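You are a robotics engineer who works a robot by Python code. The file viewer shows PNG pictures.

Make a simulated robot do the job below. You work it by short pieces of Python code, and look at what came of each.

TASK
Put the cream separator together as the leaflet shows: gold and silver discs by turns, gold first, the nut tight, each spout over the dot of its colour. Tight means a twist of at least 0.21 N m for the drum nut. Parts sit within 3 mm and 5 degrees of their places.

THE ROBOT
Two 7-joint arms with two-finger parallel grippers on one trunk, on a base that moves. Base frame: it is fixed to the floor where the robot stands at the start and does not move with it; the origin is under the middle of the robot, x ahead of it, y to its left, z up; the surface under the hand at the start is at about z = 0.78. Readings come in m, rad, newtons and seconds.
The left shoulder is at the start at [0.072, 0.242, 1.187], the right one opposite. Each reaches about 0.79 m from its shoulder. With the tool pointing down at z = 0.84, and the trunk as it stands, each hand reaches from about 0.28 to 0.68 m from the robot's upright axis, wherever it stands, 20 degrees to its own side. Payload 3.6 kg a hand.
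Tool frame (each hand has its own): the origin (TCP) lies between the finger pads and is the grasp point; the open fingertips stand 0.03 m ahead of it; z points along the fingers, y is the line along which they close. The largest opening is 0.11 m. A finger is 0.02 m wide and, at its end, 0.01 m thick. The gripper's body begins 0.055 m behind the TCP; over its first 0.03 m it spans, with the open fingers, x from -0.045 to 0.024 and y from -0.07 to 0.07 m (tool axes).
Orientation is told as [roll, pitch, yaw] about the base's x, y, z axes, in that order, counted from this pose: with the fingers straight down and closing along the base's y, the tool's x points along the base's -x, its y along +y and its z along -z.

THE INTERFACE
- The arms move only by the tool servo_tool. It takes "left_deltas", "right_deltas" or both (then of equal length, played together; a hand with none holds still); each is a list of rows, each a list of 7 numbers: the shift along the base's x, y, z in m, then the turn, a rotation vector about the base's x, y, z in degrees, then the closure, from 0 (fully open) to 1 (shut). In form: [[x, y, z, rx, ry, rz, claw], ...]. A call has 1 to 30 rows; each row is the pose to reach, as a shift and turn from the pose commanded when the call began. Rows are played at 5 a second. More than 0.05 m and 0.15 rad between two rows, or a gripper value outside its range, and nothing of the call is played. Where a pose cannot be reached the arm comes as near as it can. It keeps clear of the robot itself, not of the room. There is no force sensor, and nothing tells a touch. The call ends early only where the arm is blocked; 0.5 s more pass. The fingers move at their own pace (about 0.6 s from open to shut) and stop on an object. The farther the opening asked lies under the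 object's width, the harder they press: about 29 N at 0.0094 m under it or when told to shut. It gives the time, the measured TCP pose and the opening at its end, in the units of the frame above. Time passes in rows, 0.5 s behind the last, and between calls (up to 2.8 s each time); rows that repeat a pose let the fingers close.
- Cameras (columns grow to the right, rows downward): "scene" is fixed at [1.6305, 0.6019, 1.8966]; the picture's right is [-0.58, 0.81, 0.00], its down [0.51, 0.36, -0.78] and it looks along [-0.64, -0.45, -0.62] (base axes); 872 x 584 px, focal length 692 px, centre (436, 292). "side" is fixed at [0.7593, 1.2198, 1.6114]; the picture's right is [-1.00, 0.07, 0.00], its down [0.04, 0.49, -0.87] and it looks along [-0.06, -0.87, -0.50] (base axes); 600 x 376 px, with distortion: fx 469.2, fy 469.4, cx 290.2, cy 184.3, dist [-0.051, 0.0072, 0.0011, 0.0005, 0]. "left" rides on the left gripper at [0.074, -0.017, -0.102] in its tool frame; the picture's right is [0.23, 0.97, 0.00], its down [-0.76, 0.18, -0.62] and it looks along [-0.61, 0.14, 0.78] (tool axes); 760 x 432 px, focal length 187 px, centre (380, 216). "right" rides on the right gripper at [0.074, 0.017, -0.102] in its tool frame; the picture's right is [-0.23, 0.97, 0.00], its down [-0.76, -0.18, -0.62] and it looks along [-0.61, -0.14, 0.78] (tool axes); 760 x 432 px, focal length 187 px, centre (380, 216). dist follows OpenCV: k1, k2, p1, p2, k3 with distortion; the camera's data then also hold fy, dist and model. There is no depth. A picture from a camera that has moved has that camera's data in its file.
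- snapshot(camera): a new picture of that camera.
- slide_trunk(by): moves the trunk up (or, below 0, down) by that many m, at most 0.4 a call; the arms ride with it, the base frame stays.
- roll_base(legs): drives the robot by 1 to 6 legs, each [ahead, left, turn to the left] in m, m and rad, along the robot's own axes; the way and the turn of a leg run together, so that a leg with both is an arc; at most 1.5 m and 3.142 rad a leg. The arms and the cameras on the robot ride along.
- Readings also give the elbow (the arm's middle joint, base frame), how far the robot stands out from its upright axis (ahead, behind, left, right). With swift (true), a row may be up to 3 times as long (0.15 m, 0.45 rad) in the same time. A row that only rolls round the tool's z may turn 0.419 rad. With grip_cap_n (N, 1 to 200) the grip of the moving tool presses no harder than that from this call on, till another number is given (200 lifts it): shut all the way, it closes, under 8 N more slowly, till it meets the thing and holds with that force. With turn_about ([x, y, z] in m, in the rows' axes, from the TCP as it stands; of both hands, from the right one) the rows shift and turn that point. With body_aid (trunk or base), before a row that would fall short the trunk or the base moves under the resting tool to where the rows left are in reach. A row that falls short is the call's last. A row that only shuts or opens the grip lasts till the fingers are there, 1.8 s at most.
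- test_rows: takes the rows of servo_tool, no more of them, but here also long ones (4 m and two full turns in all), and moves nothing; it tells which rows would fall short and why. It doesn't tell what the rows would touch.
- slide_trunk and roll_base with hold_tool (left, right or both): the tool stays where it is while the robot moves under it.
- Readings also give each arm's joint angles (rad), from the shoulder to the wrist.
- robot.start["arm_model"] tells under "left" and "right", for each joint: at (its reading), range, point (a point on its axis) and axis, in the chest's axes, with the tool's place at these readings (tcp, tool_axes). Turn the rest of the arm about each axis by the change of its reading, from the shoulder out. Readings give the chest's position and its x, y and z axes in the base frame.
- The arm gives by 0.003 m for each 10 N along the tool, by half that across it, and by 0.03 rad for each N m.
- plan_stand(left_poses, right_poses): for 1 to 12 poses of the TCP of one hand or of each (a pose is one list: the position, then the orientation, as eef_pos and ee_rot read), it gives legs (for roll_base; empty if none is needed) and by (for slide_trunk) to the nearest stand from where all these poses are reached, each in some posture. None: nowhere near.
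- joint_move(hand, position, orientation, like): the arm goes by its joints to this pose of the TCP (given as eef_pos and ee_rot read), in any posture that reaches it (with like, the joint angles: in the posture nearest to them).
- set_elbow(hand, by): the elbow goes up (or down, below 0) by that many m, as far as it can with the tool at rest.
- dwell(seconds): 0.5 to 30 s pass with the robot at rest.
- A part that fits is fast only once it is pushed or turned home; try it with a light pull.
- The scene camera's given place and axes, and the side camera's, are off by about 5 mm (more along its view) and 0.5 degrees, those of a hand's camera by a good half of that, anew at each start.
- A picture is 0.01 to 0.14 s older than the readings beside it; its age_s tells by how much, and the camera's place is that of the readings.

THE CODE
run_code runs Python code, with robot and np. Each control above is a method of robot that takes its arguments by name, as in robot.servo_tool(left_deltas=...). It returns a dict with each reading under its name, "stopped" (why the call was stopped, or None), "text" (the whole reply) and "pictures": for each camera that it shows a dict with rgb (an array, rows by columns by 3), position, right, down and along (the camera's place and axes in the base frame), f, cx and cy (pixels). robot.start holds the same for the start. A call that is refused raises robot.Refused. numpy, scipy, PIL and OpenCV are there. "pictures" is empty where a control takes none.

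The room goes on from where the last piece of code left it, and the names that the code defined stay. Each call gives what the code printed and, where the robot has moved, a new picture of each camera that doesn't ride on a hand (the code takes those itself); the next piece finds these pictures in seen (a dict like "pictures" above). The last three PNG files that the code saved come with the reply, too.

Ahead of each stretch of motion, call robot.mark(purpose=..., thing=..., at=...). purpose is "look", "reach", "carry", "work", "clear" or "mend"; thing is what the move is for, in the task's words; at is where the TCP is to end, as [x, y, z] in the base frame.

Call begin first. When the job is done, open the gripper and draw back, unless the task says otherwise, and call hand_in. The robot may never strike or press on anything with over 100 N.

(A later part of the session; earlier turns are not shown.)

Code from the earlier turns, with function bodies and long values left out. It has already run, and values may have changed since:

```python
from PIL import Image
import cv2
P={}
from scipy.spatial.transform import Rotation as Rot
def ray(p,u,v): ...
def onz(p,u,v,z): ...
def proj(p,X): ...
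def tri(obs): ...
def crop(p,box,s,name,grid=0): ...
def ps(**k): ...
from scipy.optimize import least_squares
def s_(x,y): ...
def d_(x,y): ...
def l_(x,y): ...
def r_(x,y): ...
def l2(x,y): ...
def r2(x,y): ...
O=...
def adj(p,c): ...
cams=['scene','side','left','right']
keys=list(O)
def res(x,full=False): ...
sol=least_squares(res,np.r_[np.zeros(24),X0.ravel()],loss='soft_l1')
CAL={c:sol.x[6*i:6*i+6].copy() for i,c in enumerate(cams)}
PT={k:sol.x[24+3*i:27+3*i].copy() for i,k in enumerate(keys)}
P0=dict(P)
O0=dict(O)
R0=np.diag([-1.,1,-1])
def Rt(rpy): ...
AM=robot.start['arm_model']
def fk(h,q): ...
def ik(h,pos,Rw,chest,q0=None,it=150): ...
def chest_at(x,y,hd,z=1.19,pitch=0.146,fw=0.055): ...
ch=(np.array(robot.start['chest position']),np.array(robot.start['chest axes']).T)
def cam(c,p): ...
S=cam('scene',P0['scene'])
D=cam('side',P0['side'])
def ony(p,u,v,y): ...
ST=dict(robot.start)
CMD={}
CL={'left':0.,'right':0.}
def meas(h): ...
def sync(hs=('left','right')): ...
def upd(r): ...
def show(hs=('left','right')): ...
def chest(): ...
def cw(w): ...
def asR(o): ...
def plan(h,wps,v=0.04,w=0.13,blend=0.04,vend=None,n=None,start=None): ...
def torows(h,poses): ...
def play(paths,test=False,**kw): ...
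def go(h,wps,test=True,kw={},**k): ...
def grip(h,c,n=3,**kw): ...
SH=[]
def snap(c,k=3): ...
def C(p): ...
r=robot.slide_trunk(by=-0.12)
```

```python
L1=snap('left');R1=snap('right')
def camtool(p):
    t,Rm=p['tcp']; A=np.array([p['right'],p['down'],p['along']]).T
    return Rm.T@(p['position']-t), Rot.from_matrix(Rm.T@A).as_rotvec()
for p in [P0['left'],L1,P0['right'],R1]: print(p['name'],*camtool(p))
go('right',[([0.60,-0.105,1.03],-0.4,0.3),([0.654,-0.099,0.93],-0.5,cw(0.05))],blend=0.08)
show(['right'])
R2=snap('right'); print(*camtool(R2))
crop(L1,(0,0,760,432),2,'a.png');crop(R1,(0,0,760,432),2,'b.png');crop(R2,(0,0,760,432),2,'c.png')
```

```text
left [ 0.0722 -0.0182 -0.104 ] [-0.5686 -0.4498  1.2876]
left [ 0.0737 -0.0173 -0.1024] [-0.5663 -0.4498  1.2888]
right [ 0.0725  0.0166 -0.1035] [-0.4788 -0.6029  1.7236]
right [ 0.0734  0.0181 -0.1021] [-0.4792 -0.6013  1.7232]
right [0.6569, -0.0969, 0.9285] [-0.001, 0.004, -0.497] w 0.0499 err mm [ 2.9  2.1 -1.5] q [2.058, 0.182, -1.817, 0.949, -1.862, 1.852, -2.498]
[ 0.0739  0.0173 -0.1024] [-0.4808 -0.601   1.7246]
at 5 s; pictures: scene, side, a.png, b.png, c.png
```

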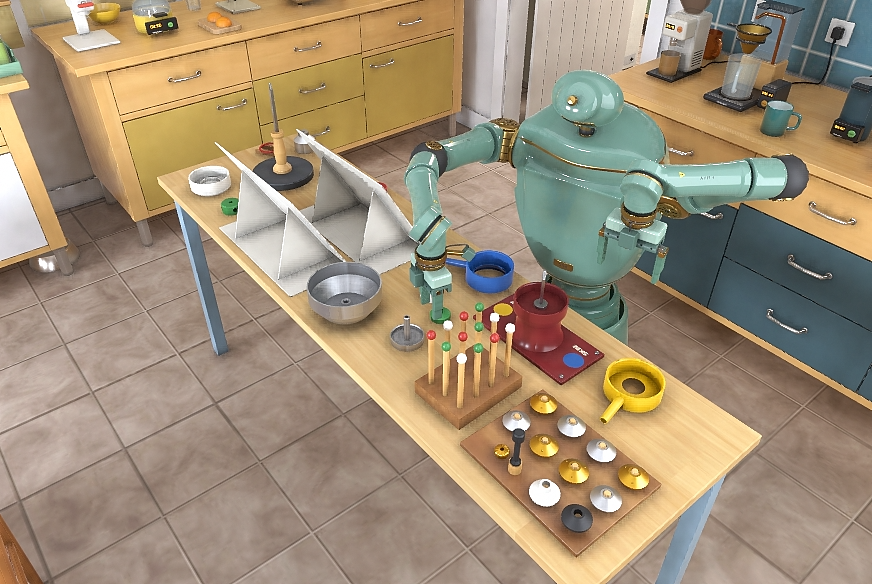

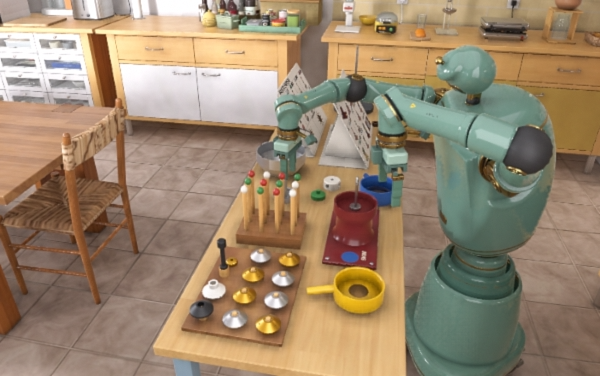

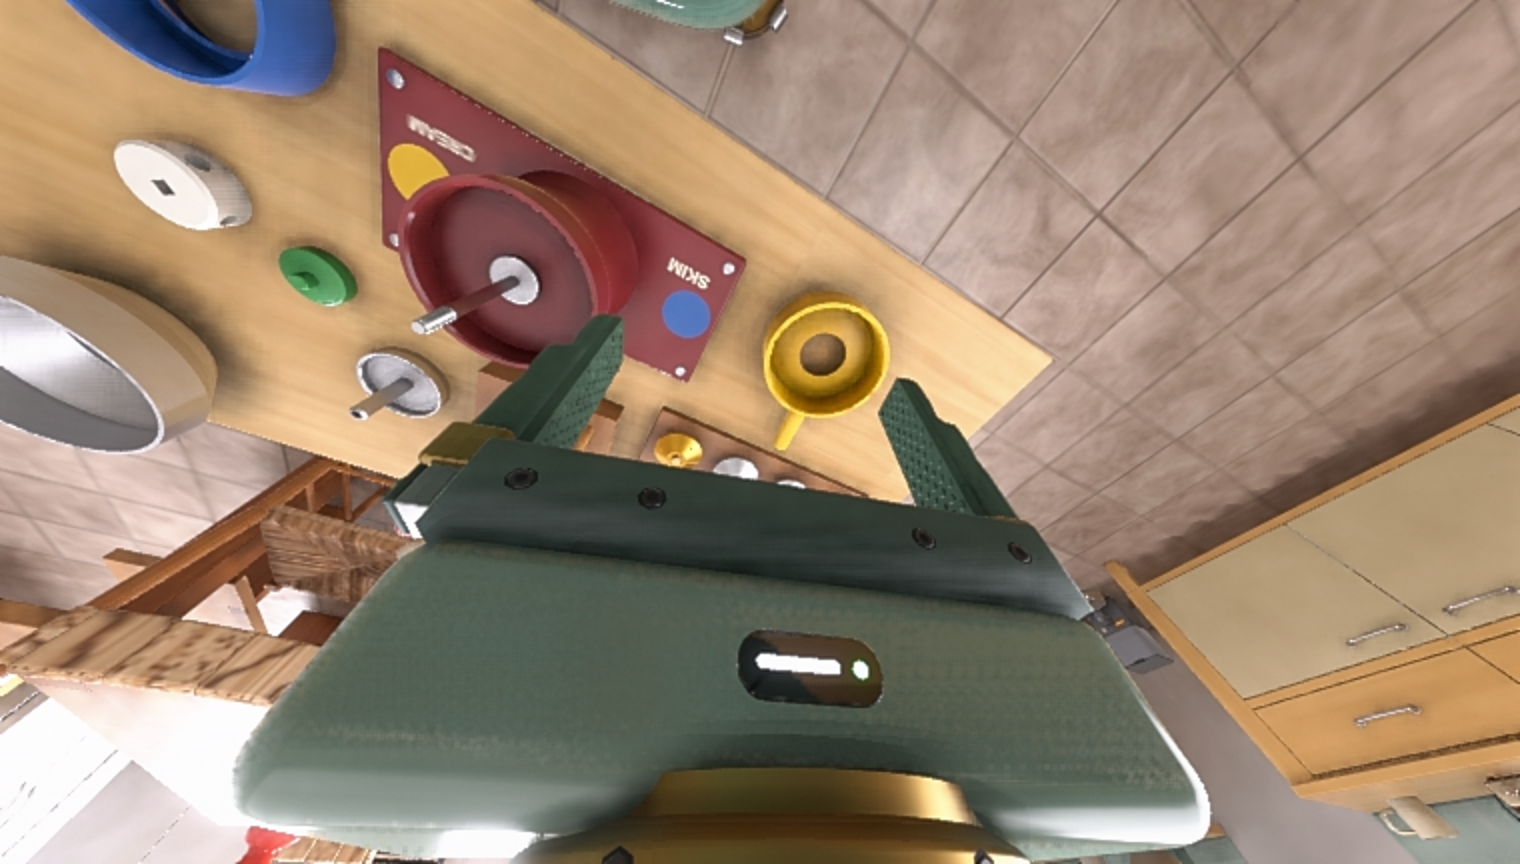

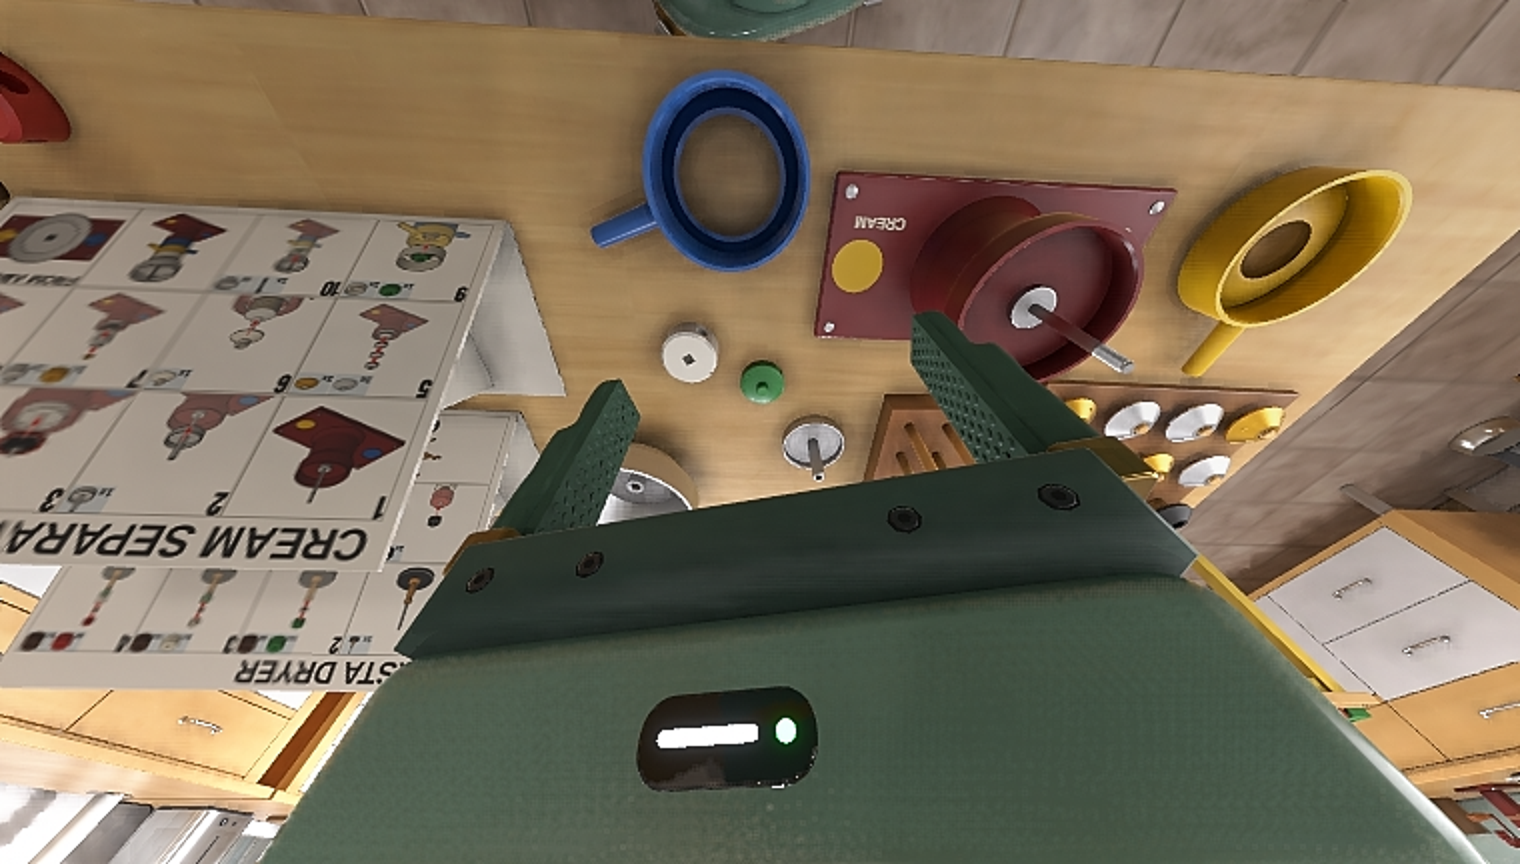

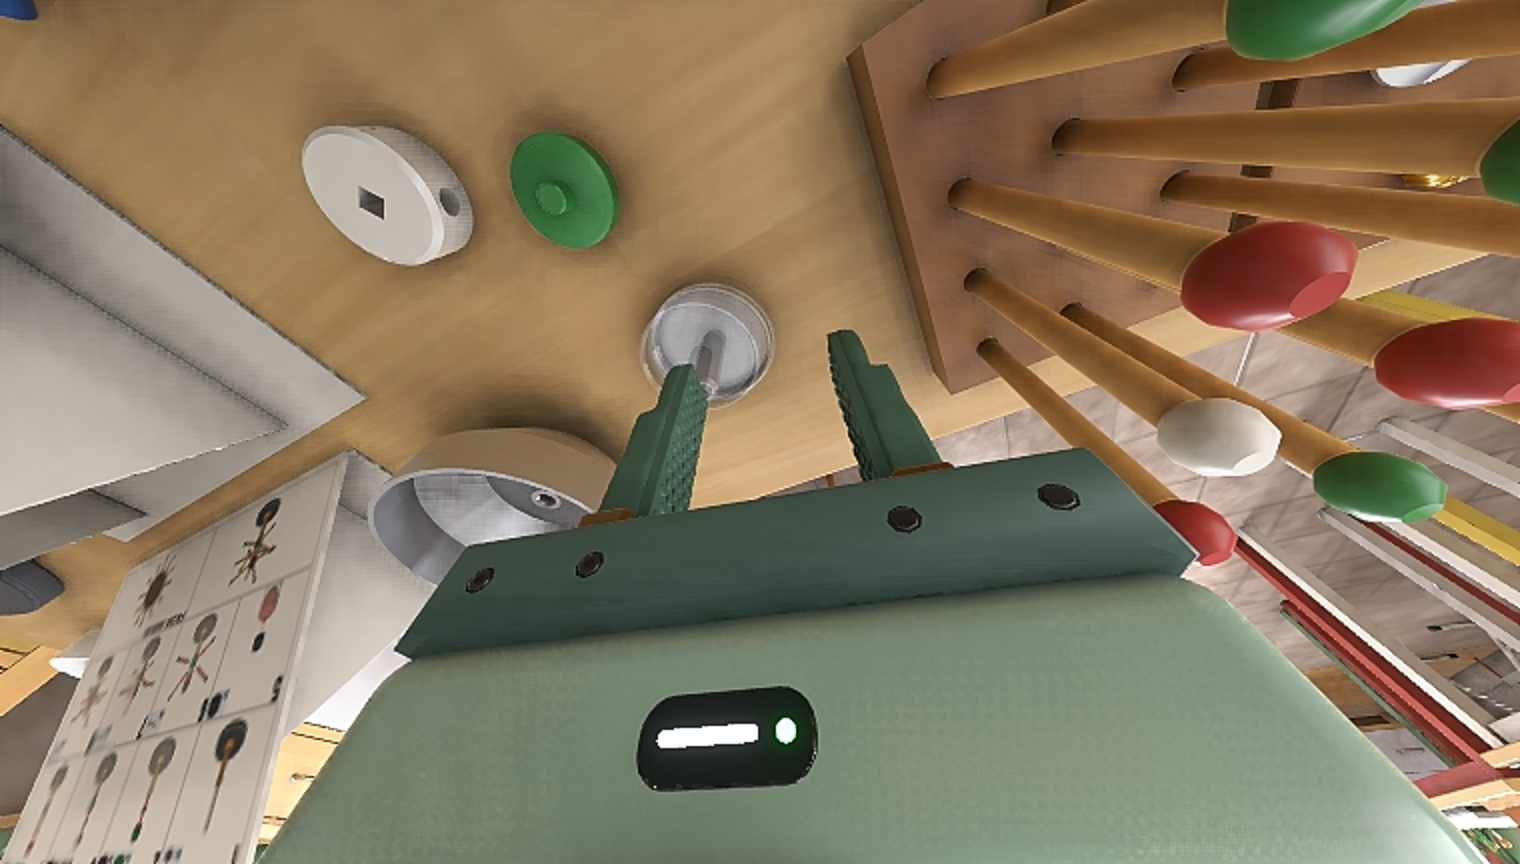

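```python
S2=snap('scene');D2=snap('side');L2=snap('left')
crop(S2,(370,280,470,370),10,'a.png');crop(R2,(300,120,420,230),10,'b.png');crop(L2,(100,150,260,260),8,'c.png')
```

```text
at 5 s; pictures: a.png, b.png, c.png
```

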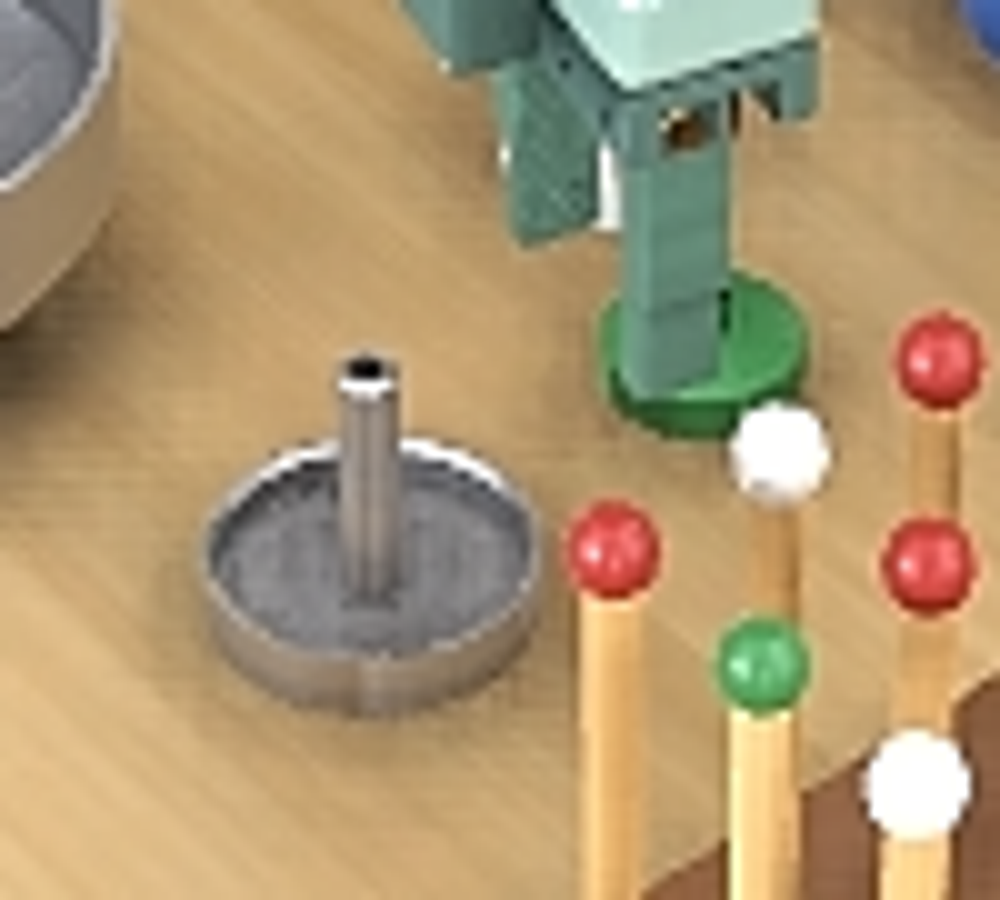

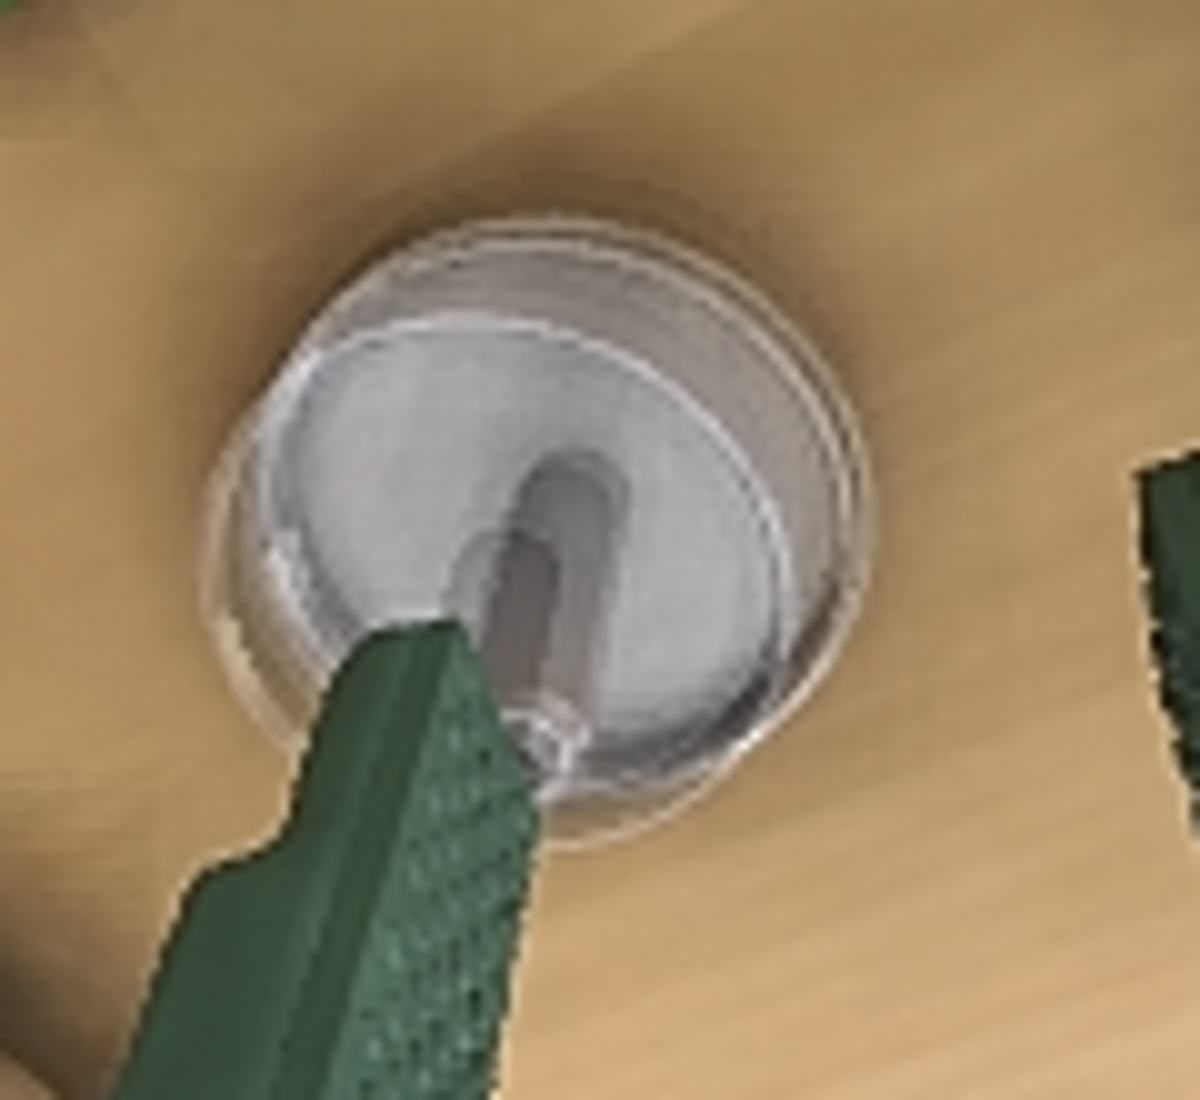

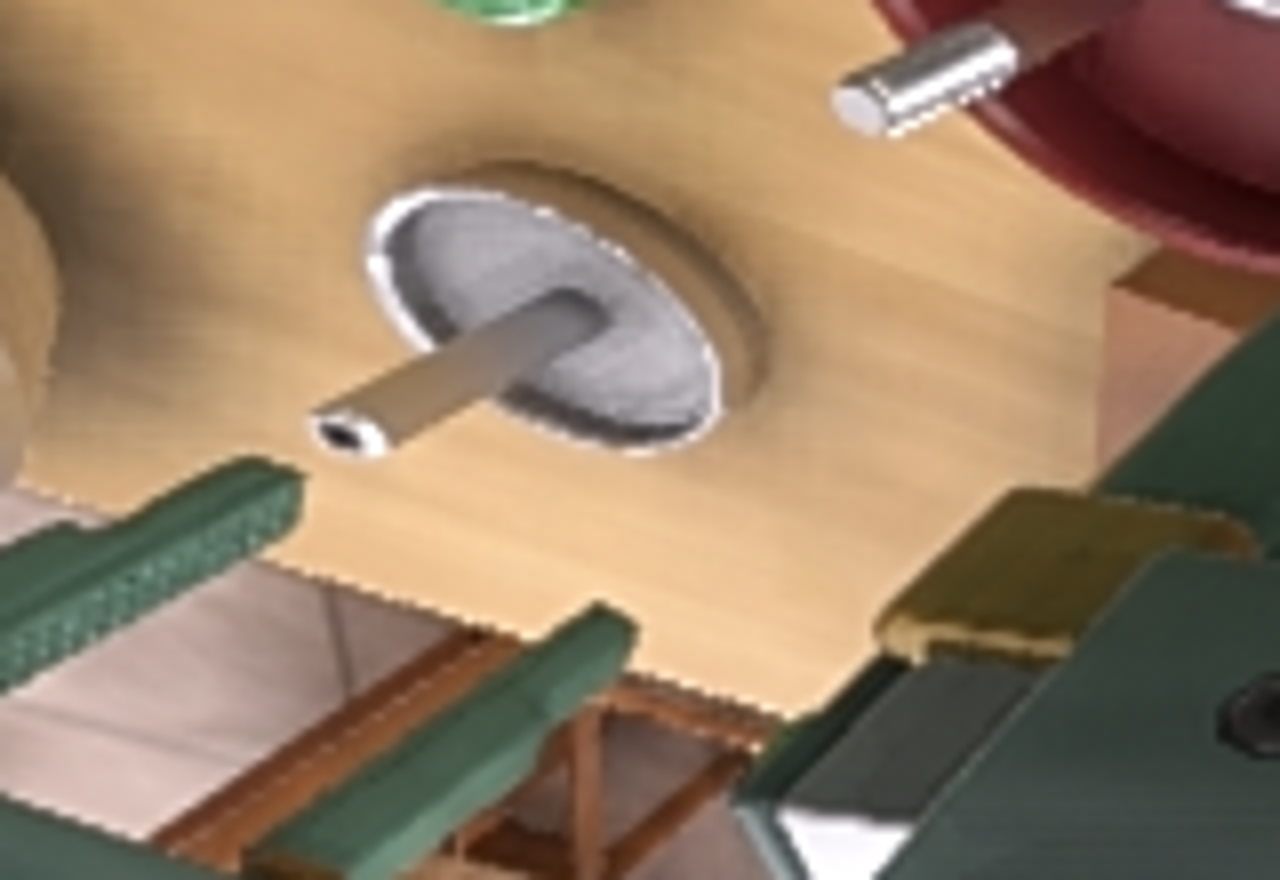

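```python
R3=snap('right'); print(R3['position'],R2['position'],R3['along'],R2['along'])
crop(R3,(130,40,430,270),5,'a.png');crop(L1,(40,20,400,220),4,'b.png');crop(R1,(320,70,600,250),5,'c.png')
```

```text
[ 0.6006 -0.0466  1.0312] [ 0.6006 -0.0466  1.0312] [ 0.4642 -0.4115 -0.7843] [ 0.4642 -0.4115 -0.7843]
at 5 s; pictures: a.png, b.png, c.png
```

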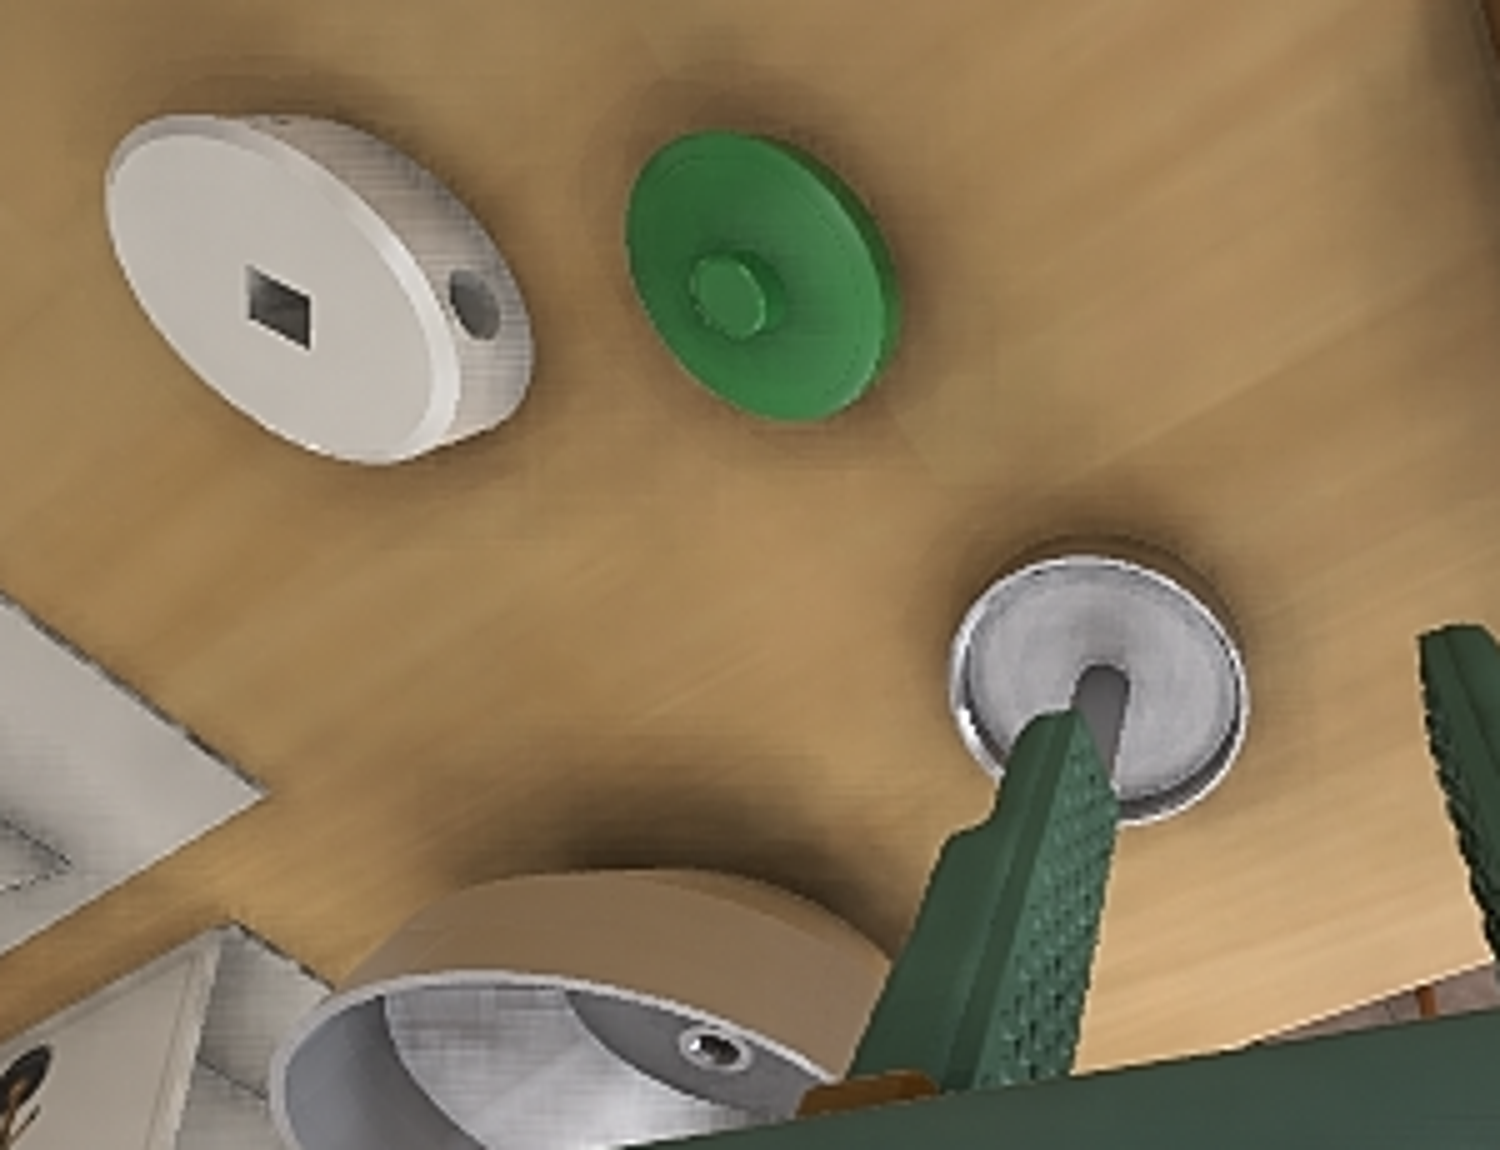

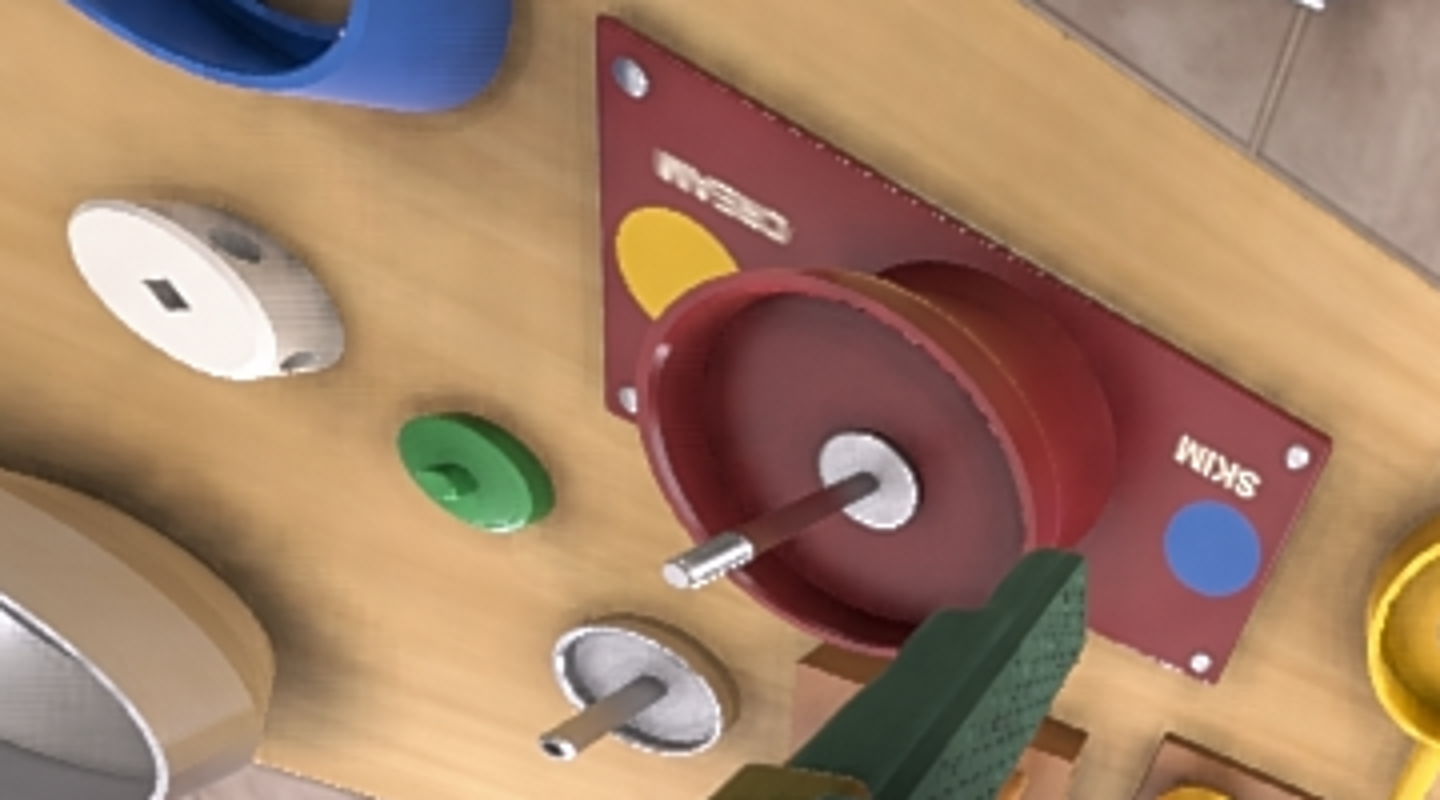

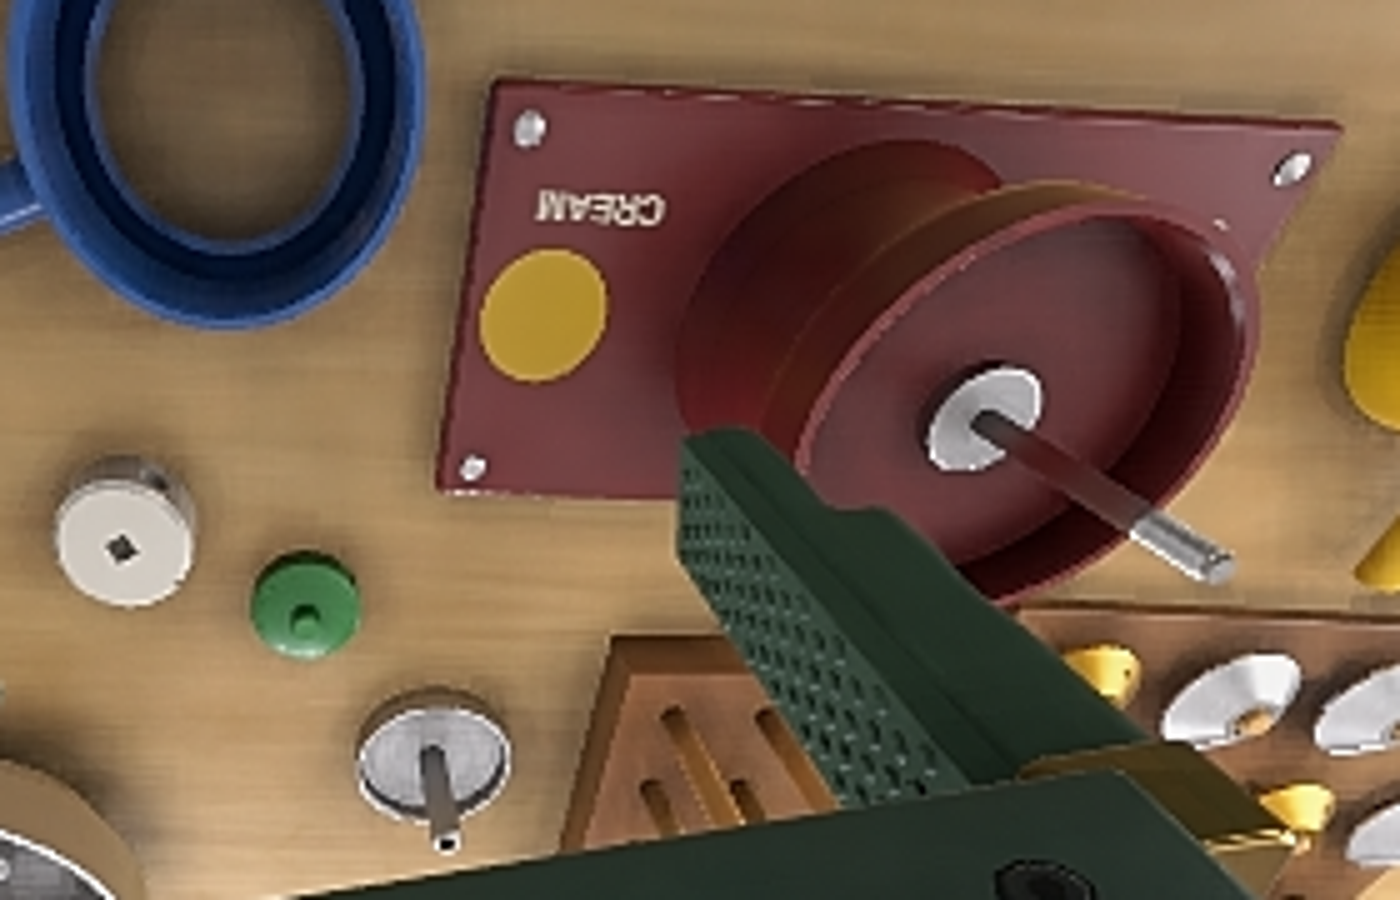

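```python
OB={k:[(P0[c]['id'],u,v) for c,u,v in O0[k]] for k in O0}
def add(p,box,s,d):
    for k,(x,y) in d.items(): OB.setdefault(k,[]).append((p['id'],box[0]+x/s,box[1]+y/s))
add(R3,(130,40),5,{'whitehub':(280,307),'float top':(727,297),'bowlhole':(714,1048),'leafcorner2':(268,794)})
add(L1,(40,20),4,{'whitehub':(166,294),'float top':(432,480),'spindle top':(677,574),'collar':(868,480),'bluedot':(1212,549),'scr1':(1200,663),'scr2':(1297,457),'scr3':(630,77),'tube top':(556,747)})
add(L1,(0,0),2,{'tablecorner':(1055,359),'g1':(673,458)})
add(R1,(320,70),5,{'whitehub':(121,549),'float top':(305,620),'spindle top':(1218,569),'collar':(985,419),'yeldot':(544,315),'scr2':(1292,169),'scr3':(529,129),'scr4':(472,467),'tube top':(446,843),'s2':(1254,724)})
add(R1,(0,0),2,{'bowlhole':(636,487),'leafcorner':(507,221),'leafcorner2':(565,394)})
add(S2,(370,280),10,{'tube2':(367,372)}); add(L2,(100,150),8,{'tube2':(345,435)})
def BA(verbose=True,fsig=0.002):
    keys=[k for k in OB if len(OB[k])>=2]; ids=sorted({i for k in keys for i,_,_ in OB[k] if SH[i]['name'] in('left','right')})
    X0=np.array([PT[k] if k in PT else tri([(C(SH[i]),u,v) for i,u,v in OB[k]])[0] for k in keys]); n=len(ids)
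    byp={}
    for j,k in enumerate(keys):
        for i,u,v in OB[k]: byp.setdefault(i,[]).append((j,u,v))
    byp={i:np.array(x) for i,x in byp.items()}
    def res(x,full=False):
        cal={c:x[7*i:7*i+7] for i,c in enumerate(cams)}; dd=x[28:28+6*n].reshape(-1,6); X=x[28+6*n:].reshape(-1,3); out=[]; E={}
        for i,a in byp.items():
            c=cal[SH[i]['name']].copy()
            if i in ids: c[:6]+=dd[ids.index(i)]
            e=proj(adj(SH[i],c),X[a[:,0].astype(int)])-a[:,1:]; out+=list(e.ravel()/0.3)
            if full:
                for j,ee in zip(a[:,0].astype(int),e): E.setdefault(keys[j],[]).append((i,*np.round(ee,1).tolist()))
        if full: return E
        for i,s in enumerate([1,1,.6,.6]):
            out+=list(x[7*i:7*i+3]/(0.005*s))+list(x[7*i+3:7*i+6]/(0.007*s))+[x[7*i+6]/fsig]
        out+=list((dd/np.array([4e-4]*3+[8e-4]*3)).ravel())
        return np.array(out)
    x0=np.r_[np.concatenate([np.r_[CAL[c],0][:7] for c in cams]),np.zeros(6*n),X0.ravel()]
    s=least_squares(res,x0,loss='soft_l1',x_scale=1e-3)
    sd=np.sqrt(np.diag(np.linalg.inv(s.jac.T@s.jac)))
    for i,c in enumerate(cams): CAL[c]=s.x[7*i:7*i+7].copy(); print(c,CAL[c]*1e3,'+-',(sd[7*i:7*i+7]*1e3).round(1))
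    E=res(s.x,True)
    for j,k in enumerate(keys):
        PT[k]=s.x[28+6*n+3*j:][:3].copy()
        if verbose: print(k,PT[k],[e for e in E[k] if max(abs(e[1]),abs(e[2]))>.55])
BA()
```

```text
scene [-2.4604  2.8951 -8.235   6.4496  5.3812 -2.3033 -1.737 ] +- [3.8 4.2 5.3 2.6 2.2 2.3 2.8]
side [ 3.0307  1.0361 -0.6468  4.0816  5.4178 -1.0306  0.2202] +- [3.8 3.5 3.8 2.5 2.4 2.9 1.9]
left [-0.38    1.3652 -1.6927 -0.487   1.1389 -2.5224 -0.4395] +- [1.9 2.2 2.5 2.5 2.1 2.3 1.8]
right [-3.1133  1.4394  4.1066  0.9343  2.3938  1.2481 -0.1015] +- [1.7 2.1 2.4 2.5 2.1 2.2 1.8]
spindle top [0.4769 0.0872 0.9809] [(3, -1.0, -1.1)]
collar [0.476  0.087  0.8868] []
bluedot [0.5073 0.1998 0.7916] []
yeldot [ 0.4434 -0.0271  0.7915] []
tube top [ 0.659  -0.1009  0.8511] []
float top [ 0.5499 -0.1463  0.8073] [(0, -1.0, -0.0), (1, -0.1, -0.8), (2, -0.1, -0.8), (4, 1.0, 0.1), (5, -0.0, 1.1)]
whitehub [ 0.4923 -0.2135  0.8102] [(3, 0.8, -0.3)]
bowlhole [ 0.6632 -0.356   0.8084] [(5, -0.7, -0.3)]
plugtop [0.8521 0.2432 0.8989] []
nut [0.8326 0.2025 0.8028] []
g1 [0.6761 0.2113 0.82  ] [(2, -0.3, -0.7), (4, 1.2, 0.7)]
s1 [0.753  0.1892 0.8206] []
s2 [0.6995 0.2882 0.8217] []
g2 [0.7755 0.2659 0.8201] []
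s3 [0.7207 0.365  0.8216] [(0, 0.2, -0.9)]
g3 [0.7977 0.3429 0.8201] []
g4 [0.743  0.4414 0.8197] []
s4 [0.8198 0.4195 0.8194] []
white [0.874  0.3203 0.8285] []
black [0.8972 0.396  0.831 ] []
tablecorner [0.4687 0.6146 0.7769] [(4, -0.7, -0.0)]
scr1 [0.5713 0.2013 0.7928] []
scr2 [0.4537 0.234  0.7932] []
scr3 [ 0.3807 -0.0282  0.7924] []
scr4 [ 0.4984 -0.0613  0.792 ] []
gball [0.6388 0.0179 0.9522] []
rball [0.6832 0.0074 0.9516] []
gball2 [0.6938 0.0518 0.9515] []
wball [0.6603 0.1078 0.952 ] []
leafcorner [ 0.3333 -0.3362  0.7837] []
leafcorner2 [ 0.517  -0.3894  0.7798] []
traycorner [0.6273 0.1845 0.788 ] [(2, -0.9, 0.3), (3, 1.3, -0.5)]
traycorner2 [0.7146 0.4902 0.7865] []
tube2 [ 0.6659 -0.1614  0.8532] []
at 5 s; pictures: none, as the robot has not moved
```

```python
from PIL import ImageDraw
def over(p,box,s,pts=[],lines=[],name=None,gain=1):
    a=p['rgb'] if gain==1 else (255*(p['rgb']/255.)**(1/gain)).astype(np.uint8)
    im=Image.fromarray(a).crop(box).resize(((box[2]-box[0])*s,(box[3]-box[1])*s),Image.BICUBIC); d=ImageDraw.Draw(im); q=C(p)
    for X in pts:
        u,v=(proj(q,X)[0]-box[:2])*s; d.line([u-5,v,u+5,v],fill=(255,0,255));d.line([u,v-5,u,v+5],fill=(255,0,255))
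    cols=[(0,255,255),(255,0,255),(0,255,0),(255,255,0),(255,0,0),(0,0,255)]
    for i,Ls in enumerate(lines):
        uv=(proj(q,Ls)-box[:2])*s
        if len(uv)>10:
            for u,v in uv: d.ellipse([u-1,v-1,u+1,v+1],fill=cols[i%6])
        else: d.line([tuple(x) for x in uv],fill=cols[i%6])
    if name: im.save(name)
    return im
def sheet(ims,name,cols=2):
    W=max(i.width for i in ims);H=max(i.height for i in ims); rows=(len(ims)+cols-1)//cols
    o=Image.new('RGB',(W*cols,H*rows))
    for k,i in enumerate(ims): o.paste(i,((k%cols)*W,(k//cols)*H))
    o.save(name)
MT={'left':(np.array([0.0738,-0.0173,-0.1024]),np.array([-0.5670,-0.4498,1.2885])),'right':(np.array([0.0738,0.0173,-0.1024]),np.array([-0.4798,-0.6015,1.7238]))}
def tcp_of(p):
    A=np.array([p['right'],p['down'],p['along']]).T; U,_,Vt=np.linalg.svd(A); A=U@Vt
    t,rv=MT[p['name']]; Rm=A@Rot.from_rotvec(rv).as_matrix().T
    return p['position']-Rm@t,Rm
def T2W(p,X):
    t,Rm=tcp_of(p); return np.array(X)@Rm.T+t
def fing(p,sg): 
    y=sg*p['w']/2; return T2W(p,[[.01,y,-.02],[.01,y,.03],[-.01,y,.03],[-.01,y,-.02]])
ims=[]
for p,boxes in [(R1,[(280,180,330,230),(445,145,495,195)]),(R3,[(315,172,365,222),(400,155,450,205)]),(L1,[(275,148,325,198),(430,180,480,230)])]:
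    for b in boxes: ims.append(over(p,b,12,lines=[fing(p,1),fing(p,-1)],gain=1.6))
sheet(ims[:4],'a.png');sheet(ims[4:],'b.png')
```

```text
at 5 s; pictures: a.png, b.png
```

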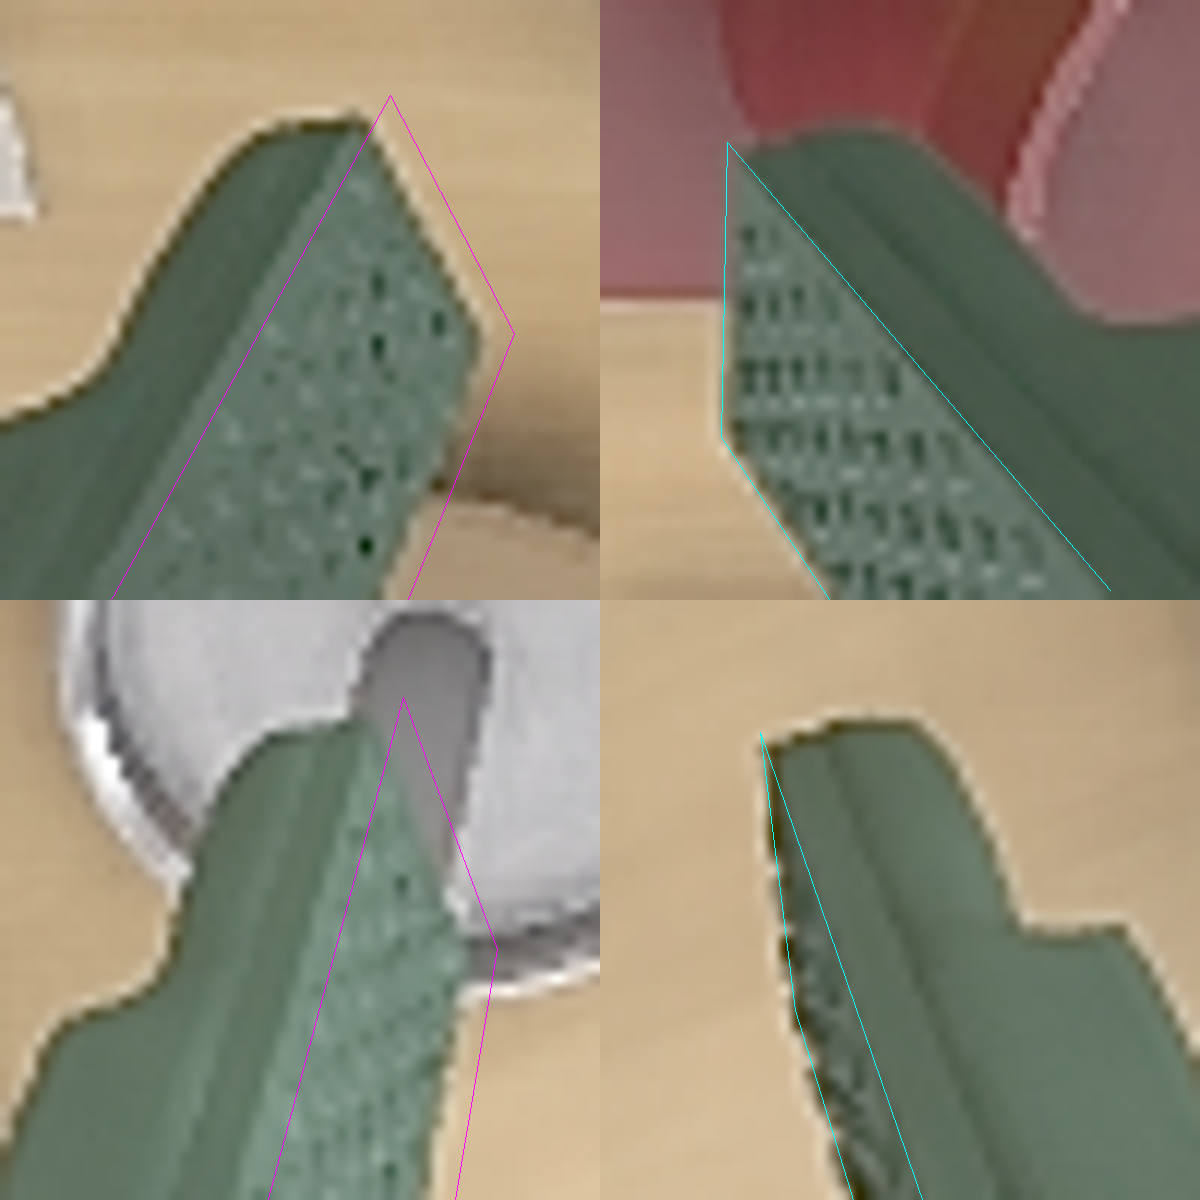

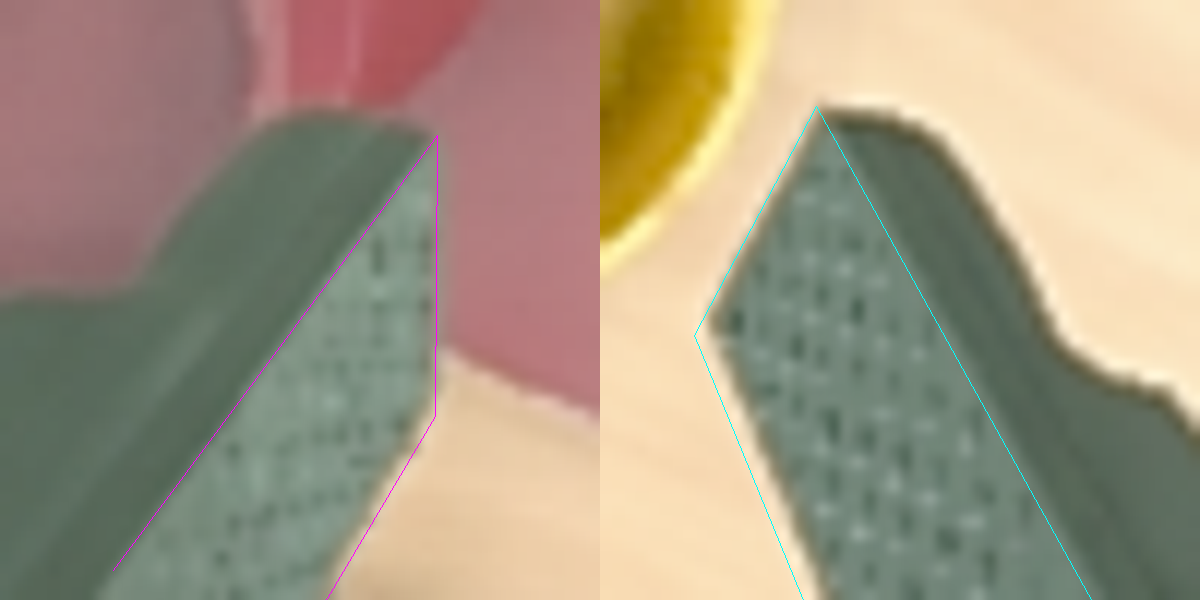

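```python
FO=[]
def addf(p,box,s,sg,near,far):
    for sx,q in((1,near),(-1,far)):
        if q is not None: FO.append((p['id'],sg,sx,box[0]+q[0]/s,box[1]+q[1]/s))
addf(R1,(280,180),12,-1,(364,118),(483,338));addf(R1,(445,145),12,1,(130,147),(126,425))
addf(R3,(315,172),12,-1,(367,118),(465,345));addf(R3,(400,155),12,1,(163,145),None)
addf(L1,(275,148),12,-1,(442,135),(436,392));addf(L1,(430,180),12,1,(220,105),(108,322))
def cent(p,u,v,r):
    g=cv2.resize(p['rgb'],None,fx=8,fy=8,interpolation=cv2.INTER_CUBIC).astype(float)
    x0,y0=int((u-r)*8),int((v-r)*8); a=g[y0:y0+16*r,x0:x0+16*r]; bg=np.median(np.r_[a[0],a[-1],a[:,0],a[:,-1]],0)
    m=(a[...,1]<bg[1]*0.62).astype(np.uint8); cs,_=cv2.findContours(m,cv2.RETR_EXTERNAL,cv2.CHAIN_APPROX_NONE)
    h=cv2.convexHull(np.concatenate([c for c in cs if len(c)>20])); M=cv2.moments(h)
    return (x0+M['m10']/M['m00']+.5)/8,(y0+M['m01']/M['m00']+.5)/8
SC=[]
for p,l in[(R1,[(480,579),(589,564),(904,518),(1058,496)]),(L1,[(520,478),(651,497),(924,538),(1019,552)])]:
    for j,(x,y) in enumerate(l):
        c=cent(p,x/2,y/2,13); SC.append((p['id'],j,*c)); print(c,x/2,y/2)
GP=np.array([0.009,0.03,0.0,0.022,-0.06,0.05,0.028])
def BA(verbose=True,fsig=0.001):
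    global GP
    keys=[k for k in OB if len(OB[k])>=2]; ids=sorted({i for k in keys for i,_,_ in OB[k] if SH[i]['name'] in('left','right')})
    X0=np.array([PT[k] if k in PT else tri([(C(SH[i]),u,v) for i,u,v in OB[k]])[0] for k in keys]); n=len(ids)
    byp={}
    for j,k in enumerate(keys):
        for i,u,v in OB[k]: byp.setdefault(i,[]).append((j,u,v))
    byp={i:np.array(x) for i,x in byp.items()}
    TC={i:tcp_of(SH[i]) for i in {f[0] for f in FO}|{f[0] for f in SC}}
    def res(x,full=False):
        g=x[-7:]; x=x[:-7]
        cal={c:x[7*i:7*i+7] for i,c in enumerate(cams)}; dd=x[28:28+6*n].reshape(-1,6); X=x[28+6*n:].reshape(-1,3); out=[]; E={}
        for i,a in byp.items():
            c=cal[SH[i]['name']].copy()
            if i in ids: c[:6]+=dd[ids.index(i)]
            e=proj(adj(SH[i],c),X[a[:,0].astype(int)])-a[:,1:]; out+=list(e.ravel()/0.3)
            if full:
                for j,ee in zip(a[:,0].astype(int),e): E.setdefault(keys[j],[]).append((i,*np.round(ee,1).tolist()))
        Q={i:adj(SH[i],cal[SH[i]['name']]) for i in TC}; fe=[]
        for i,sg,sx,u,v in FO:
            fe+=list(proj(Q[i],TC[i][0]+TC[i][1]@[sx*g[0],sg*(SH[i]['w']/2+g[2]),g[1]])[0]-[u,v])
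        for i,j,u,v in SC:
            fe+=list(proj(Q[i],TC[i][0]+TC[i][1]@[g[3],[-g[5],-g[6],g[6],g[5]][j],g[4]])[0]-[u,v])
        if full: print('finger res',np.round(fe,1)); return E
        out+=list(np.array(fe)/0.35)+[(g[1]-0.03)/0.0004,g[2]/0.0004]
        for i,s in enumerate([1,1,.6,.6]):
            out+=list(x[7*i:7*i+3]/(0.005*s))+list(x[7*i+3:7*i+6]/(0.007*s))+[x[7*i+6]/fsig]
        out+=list((dd/np.array([4e-4]*3+[8e-4]*3)).ravel())
        return np.array(out)
    x0=np.r_[np.concatenate([np.r_[CAL[c],0][:7] for c in cams]),np.zeros(6*n),X0.ravel(),GP]
    s=least_squares(res,x0,loss='soft_l1',x_scale=1e-3)
    sd=np.sqrt(np.diag(np.linalg.inv(s.jac.T@s.jac))); GP=s.x[-7:].copy(); print('GP',GP)
    for i,c in enumerate(cams): CAL[c]=s.x[7*i:7*i+7].copy(); print(c,CAL[c]*1e3,'+-',(sd[7*i:7*i+7]*1e3).round(1))
    E=res(s.x,True)
    for j,k in enumerate(keys):
        PT[k]=s.x[28+6*n+3*j:][:3].copy()
        if verbose: print(k,PT[k],[e for e in E[k] if max(abs(e[1]),abs(e[2]))>.55])
BA()
```

```text
(240.1376911556046, 290.70607034000733) 240.0 289.5
(294.87994850421995, 282.44485616695914) 294.5 282.0
(452.2991392726863, 259.719821727863) 452.0 259.0
(529.3660019218605, 248.57533723787282) 529.0 248.0
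(260.9375721570137, 239.76304839330382) 260.0 239.0
(325.97722571786136, 249.29785597580477) 325.5 248.5
(461.60941093552935, 269.61588860449586) 462.0 269.0
(509.2876050087177, 276.4084343794579) 509.5 276.0
GP [ 0.0092  0.03    0.0006  0.023  -0.0638  0.0453  0.0249]
scene [ -3.6509   1.2343 -10.8504   4.5508   6.1577  -2.2103  -0.3267] +- [3.2 3.7 3.2 2.2 1.9 1.8 1.1]
side [ 1.7995 -0.4229 -1.1028  2.4536  5.5714  0.371   0.0499] +- [3.  2.9 2.9 2.  2.  2.5 1. ]
left [-1.1047  2.098  -2.7346 -1.9778  3.543  -0.714   1.5376] +- [0.2 0.5 1.2 2.2 1.3 1.1 1.8]
right [-2.1251  0.6942  6.1871  0.3515  2.8204  3.0273 -1.0541] +- [0.2 0.4 1.1 2.1 1.3 1.  1.4]
finger res [-0.3 -0.3 -0.4 -0.2  0.1  0.5 -0.   0.2  0.8 -0.2  0.2  0.3 -0.4 -0.  -0.5  0.  -0.1  0.1 -0.1 -0.  -0.1 -0.6  0.  -0.1  0.1  0.1  0.1 -0.  -0.1 -0.1  0.
 -0.1  0.1  0.1 -0.  -0.   0.2  0.3]
spindle top [0.4776 0.0873 0.9805] [(2, 0.4, -0.6), (3, -1.2, -1.1)]
collar [0.477  0.0876 0.8863] []
bluedot [0.5086 0.2008 0.7911] []
yeldot [ 0.4444 -0.0261  0.7908] []
tube top [ 0.66   -0.1     0.8504] []
float top [ 0.551  -0.1453  0.8064] [(0, -1.1, 0.0), (1, -0.1, -0.7), (2, -0.1, -0.8), (4, 0.9, 0.1), (5, -0.1, 1.2)]
whitehub [ 0.4933 -0.2126  0.8088] [(3, 0.6, -0.2)]
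bowlhole [ 0.6638 -0.3549  0.8072] [(5, -0.7, -0.3)]
plugtop [0.8535 0.2439 0.899 ] []
nut [0.834  0.2033 0.8028] []
g1 [0.6775 0.2122 0.8199] [(2, -0.3, -0.7), (4, 1.2, 0.7)]
s1 [0.7544 0.1901 0.8205] []
s2 [0.7009 0.2889 0.8214] []
g2 [0.7769 0.2668 0.8203] []
s3 [0.7222 0.3659 0.8215] [(0, 0.2, -0.9)]
g3 [0.7992 0.3438 0.8203] []
g4 [0.7447 0.4424 0.8201] []
s4 [0.8214 0.4205 0.8198] []
white [0.8755 0.3211 0.8288] []
black [0.8987 0.3969 0.8315] []
tablecorner [0.4705 0.6157 0.777 ] [(4, -1.2, -0.0)]
scr1 [0.5727 0.2023 0.7924] []
scr2 [0.4551 0.235  0.7926] []
scr3 [ 0.3818 -0.0271  0.792 ] []
scr4 [ 0.4994 -0.0602  0.7915] []
gball [0.6397 0.0186 0.9516] []
rball [0.6841 0.0081 0.9511] []
gball2 [0.6947 0.0524 0.951 ] []
wball [0.6614 0.1084 0.9517] []
leafcorner [ 0.3343 -0.3347  0.7822] [(1, 0.2, 0.6)]
leafcorner2 [ 0.5178 -0.3881  0.7785] []
traycorner [0.6287 0.1854 0.7877] [(2, -0.9, 0.3), (3, 1.4, -0.4)]
traycorner2 [0.7162 0.4913 0.787 ] []
tube2 [ 0.6667 -0.1609  0.8526] []
at 5 s; pictures: none, as the robot has not moved
```

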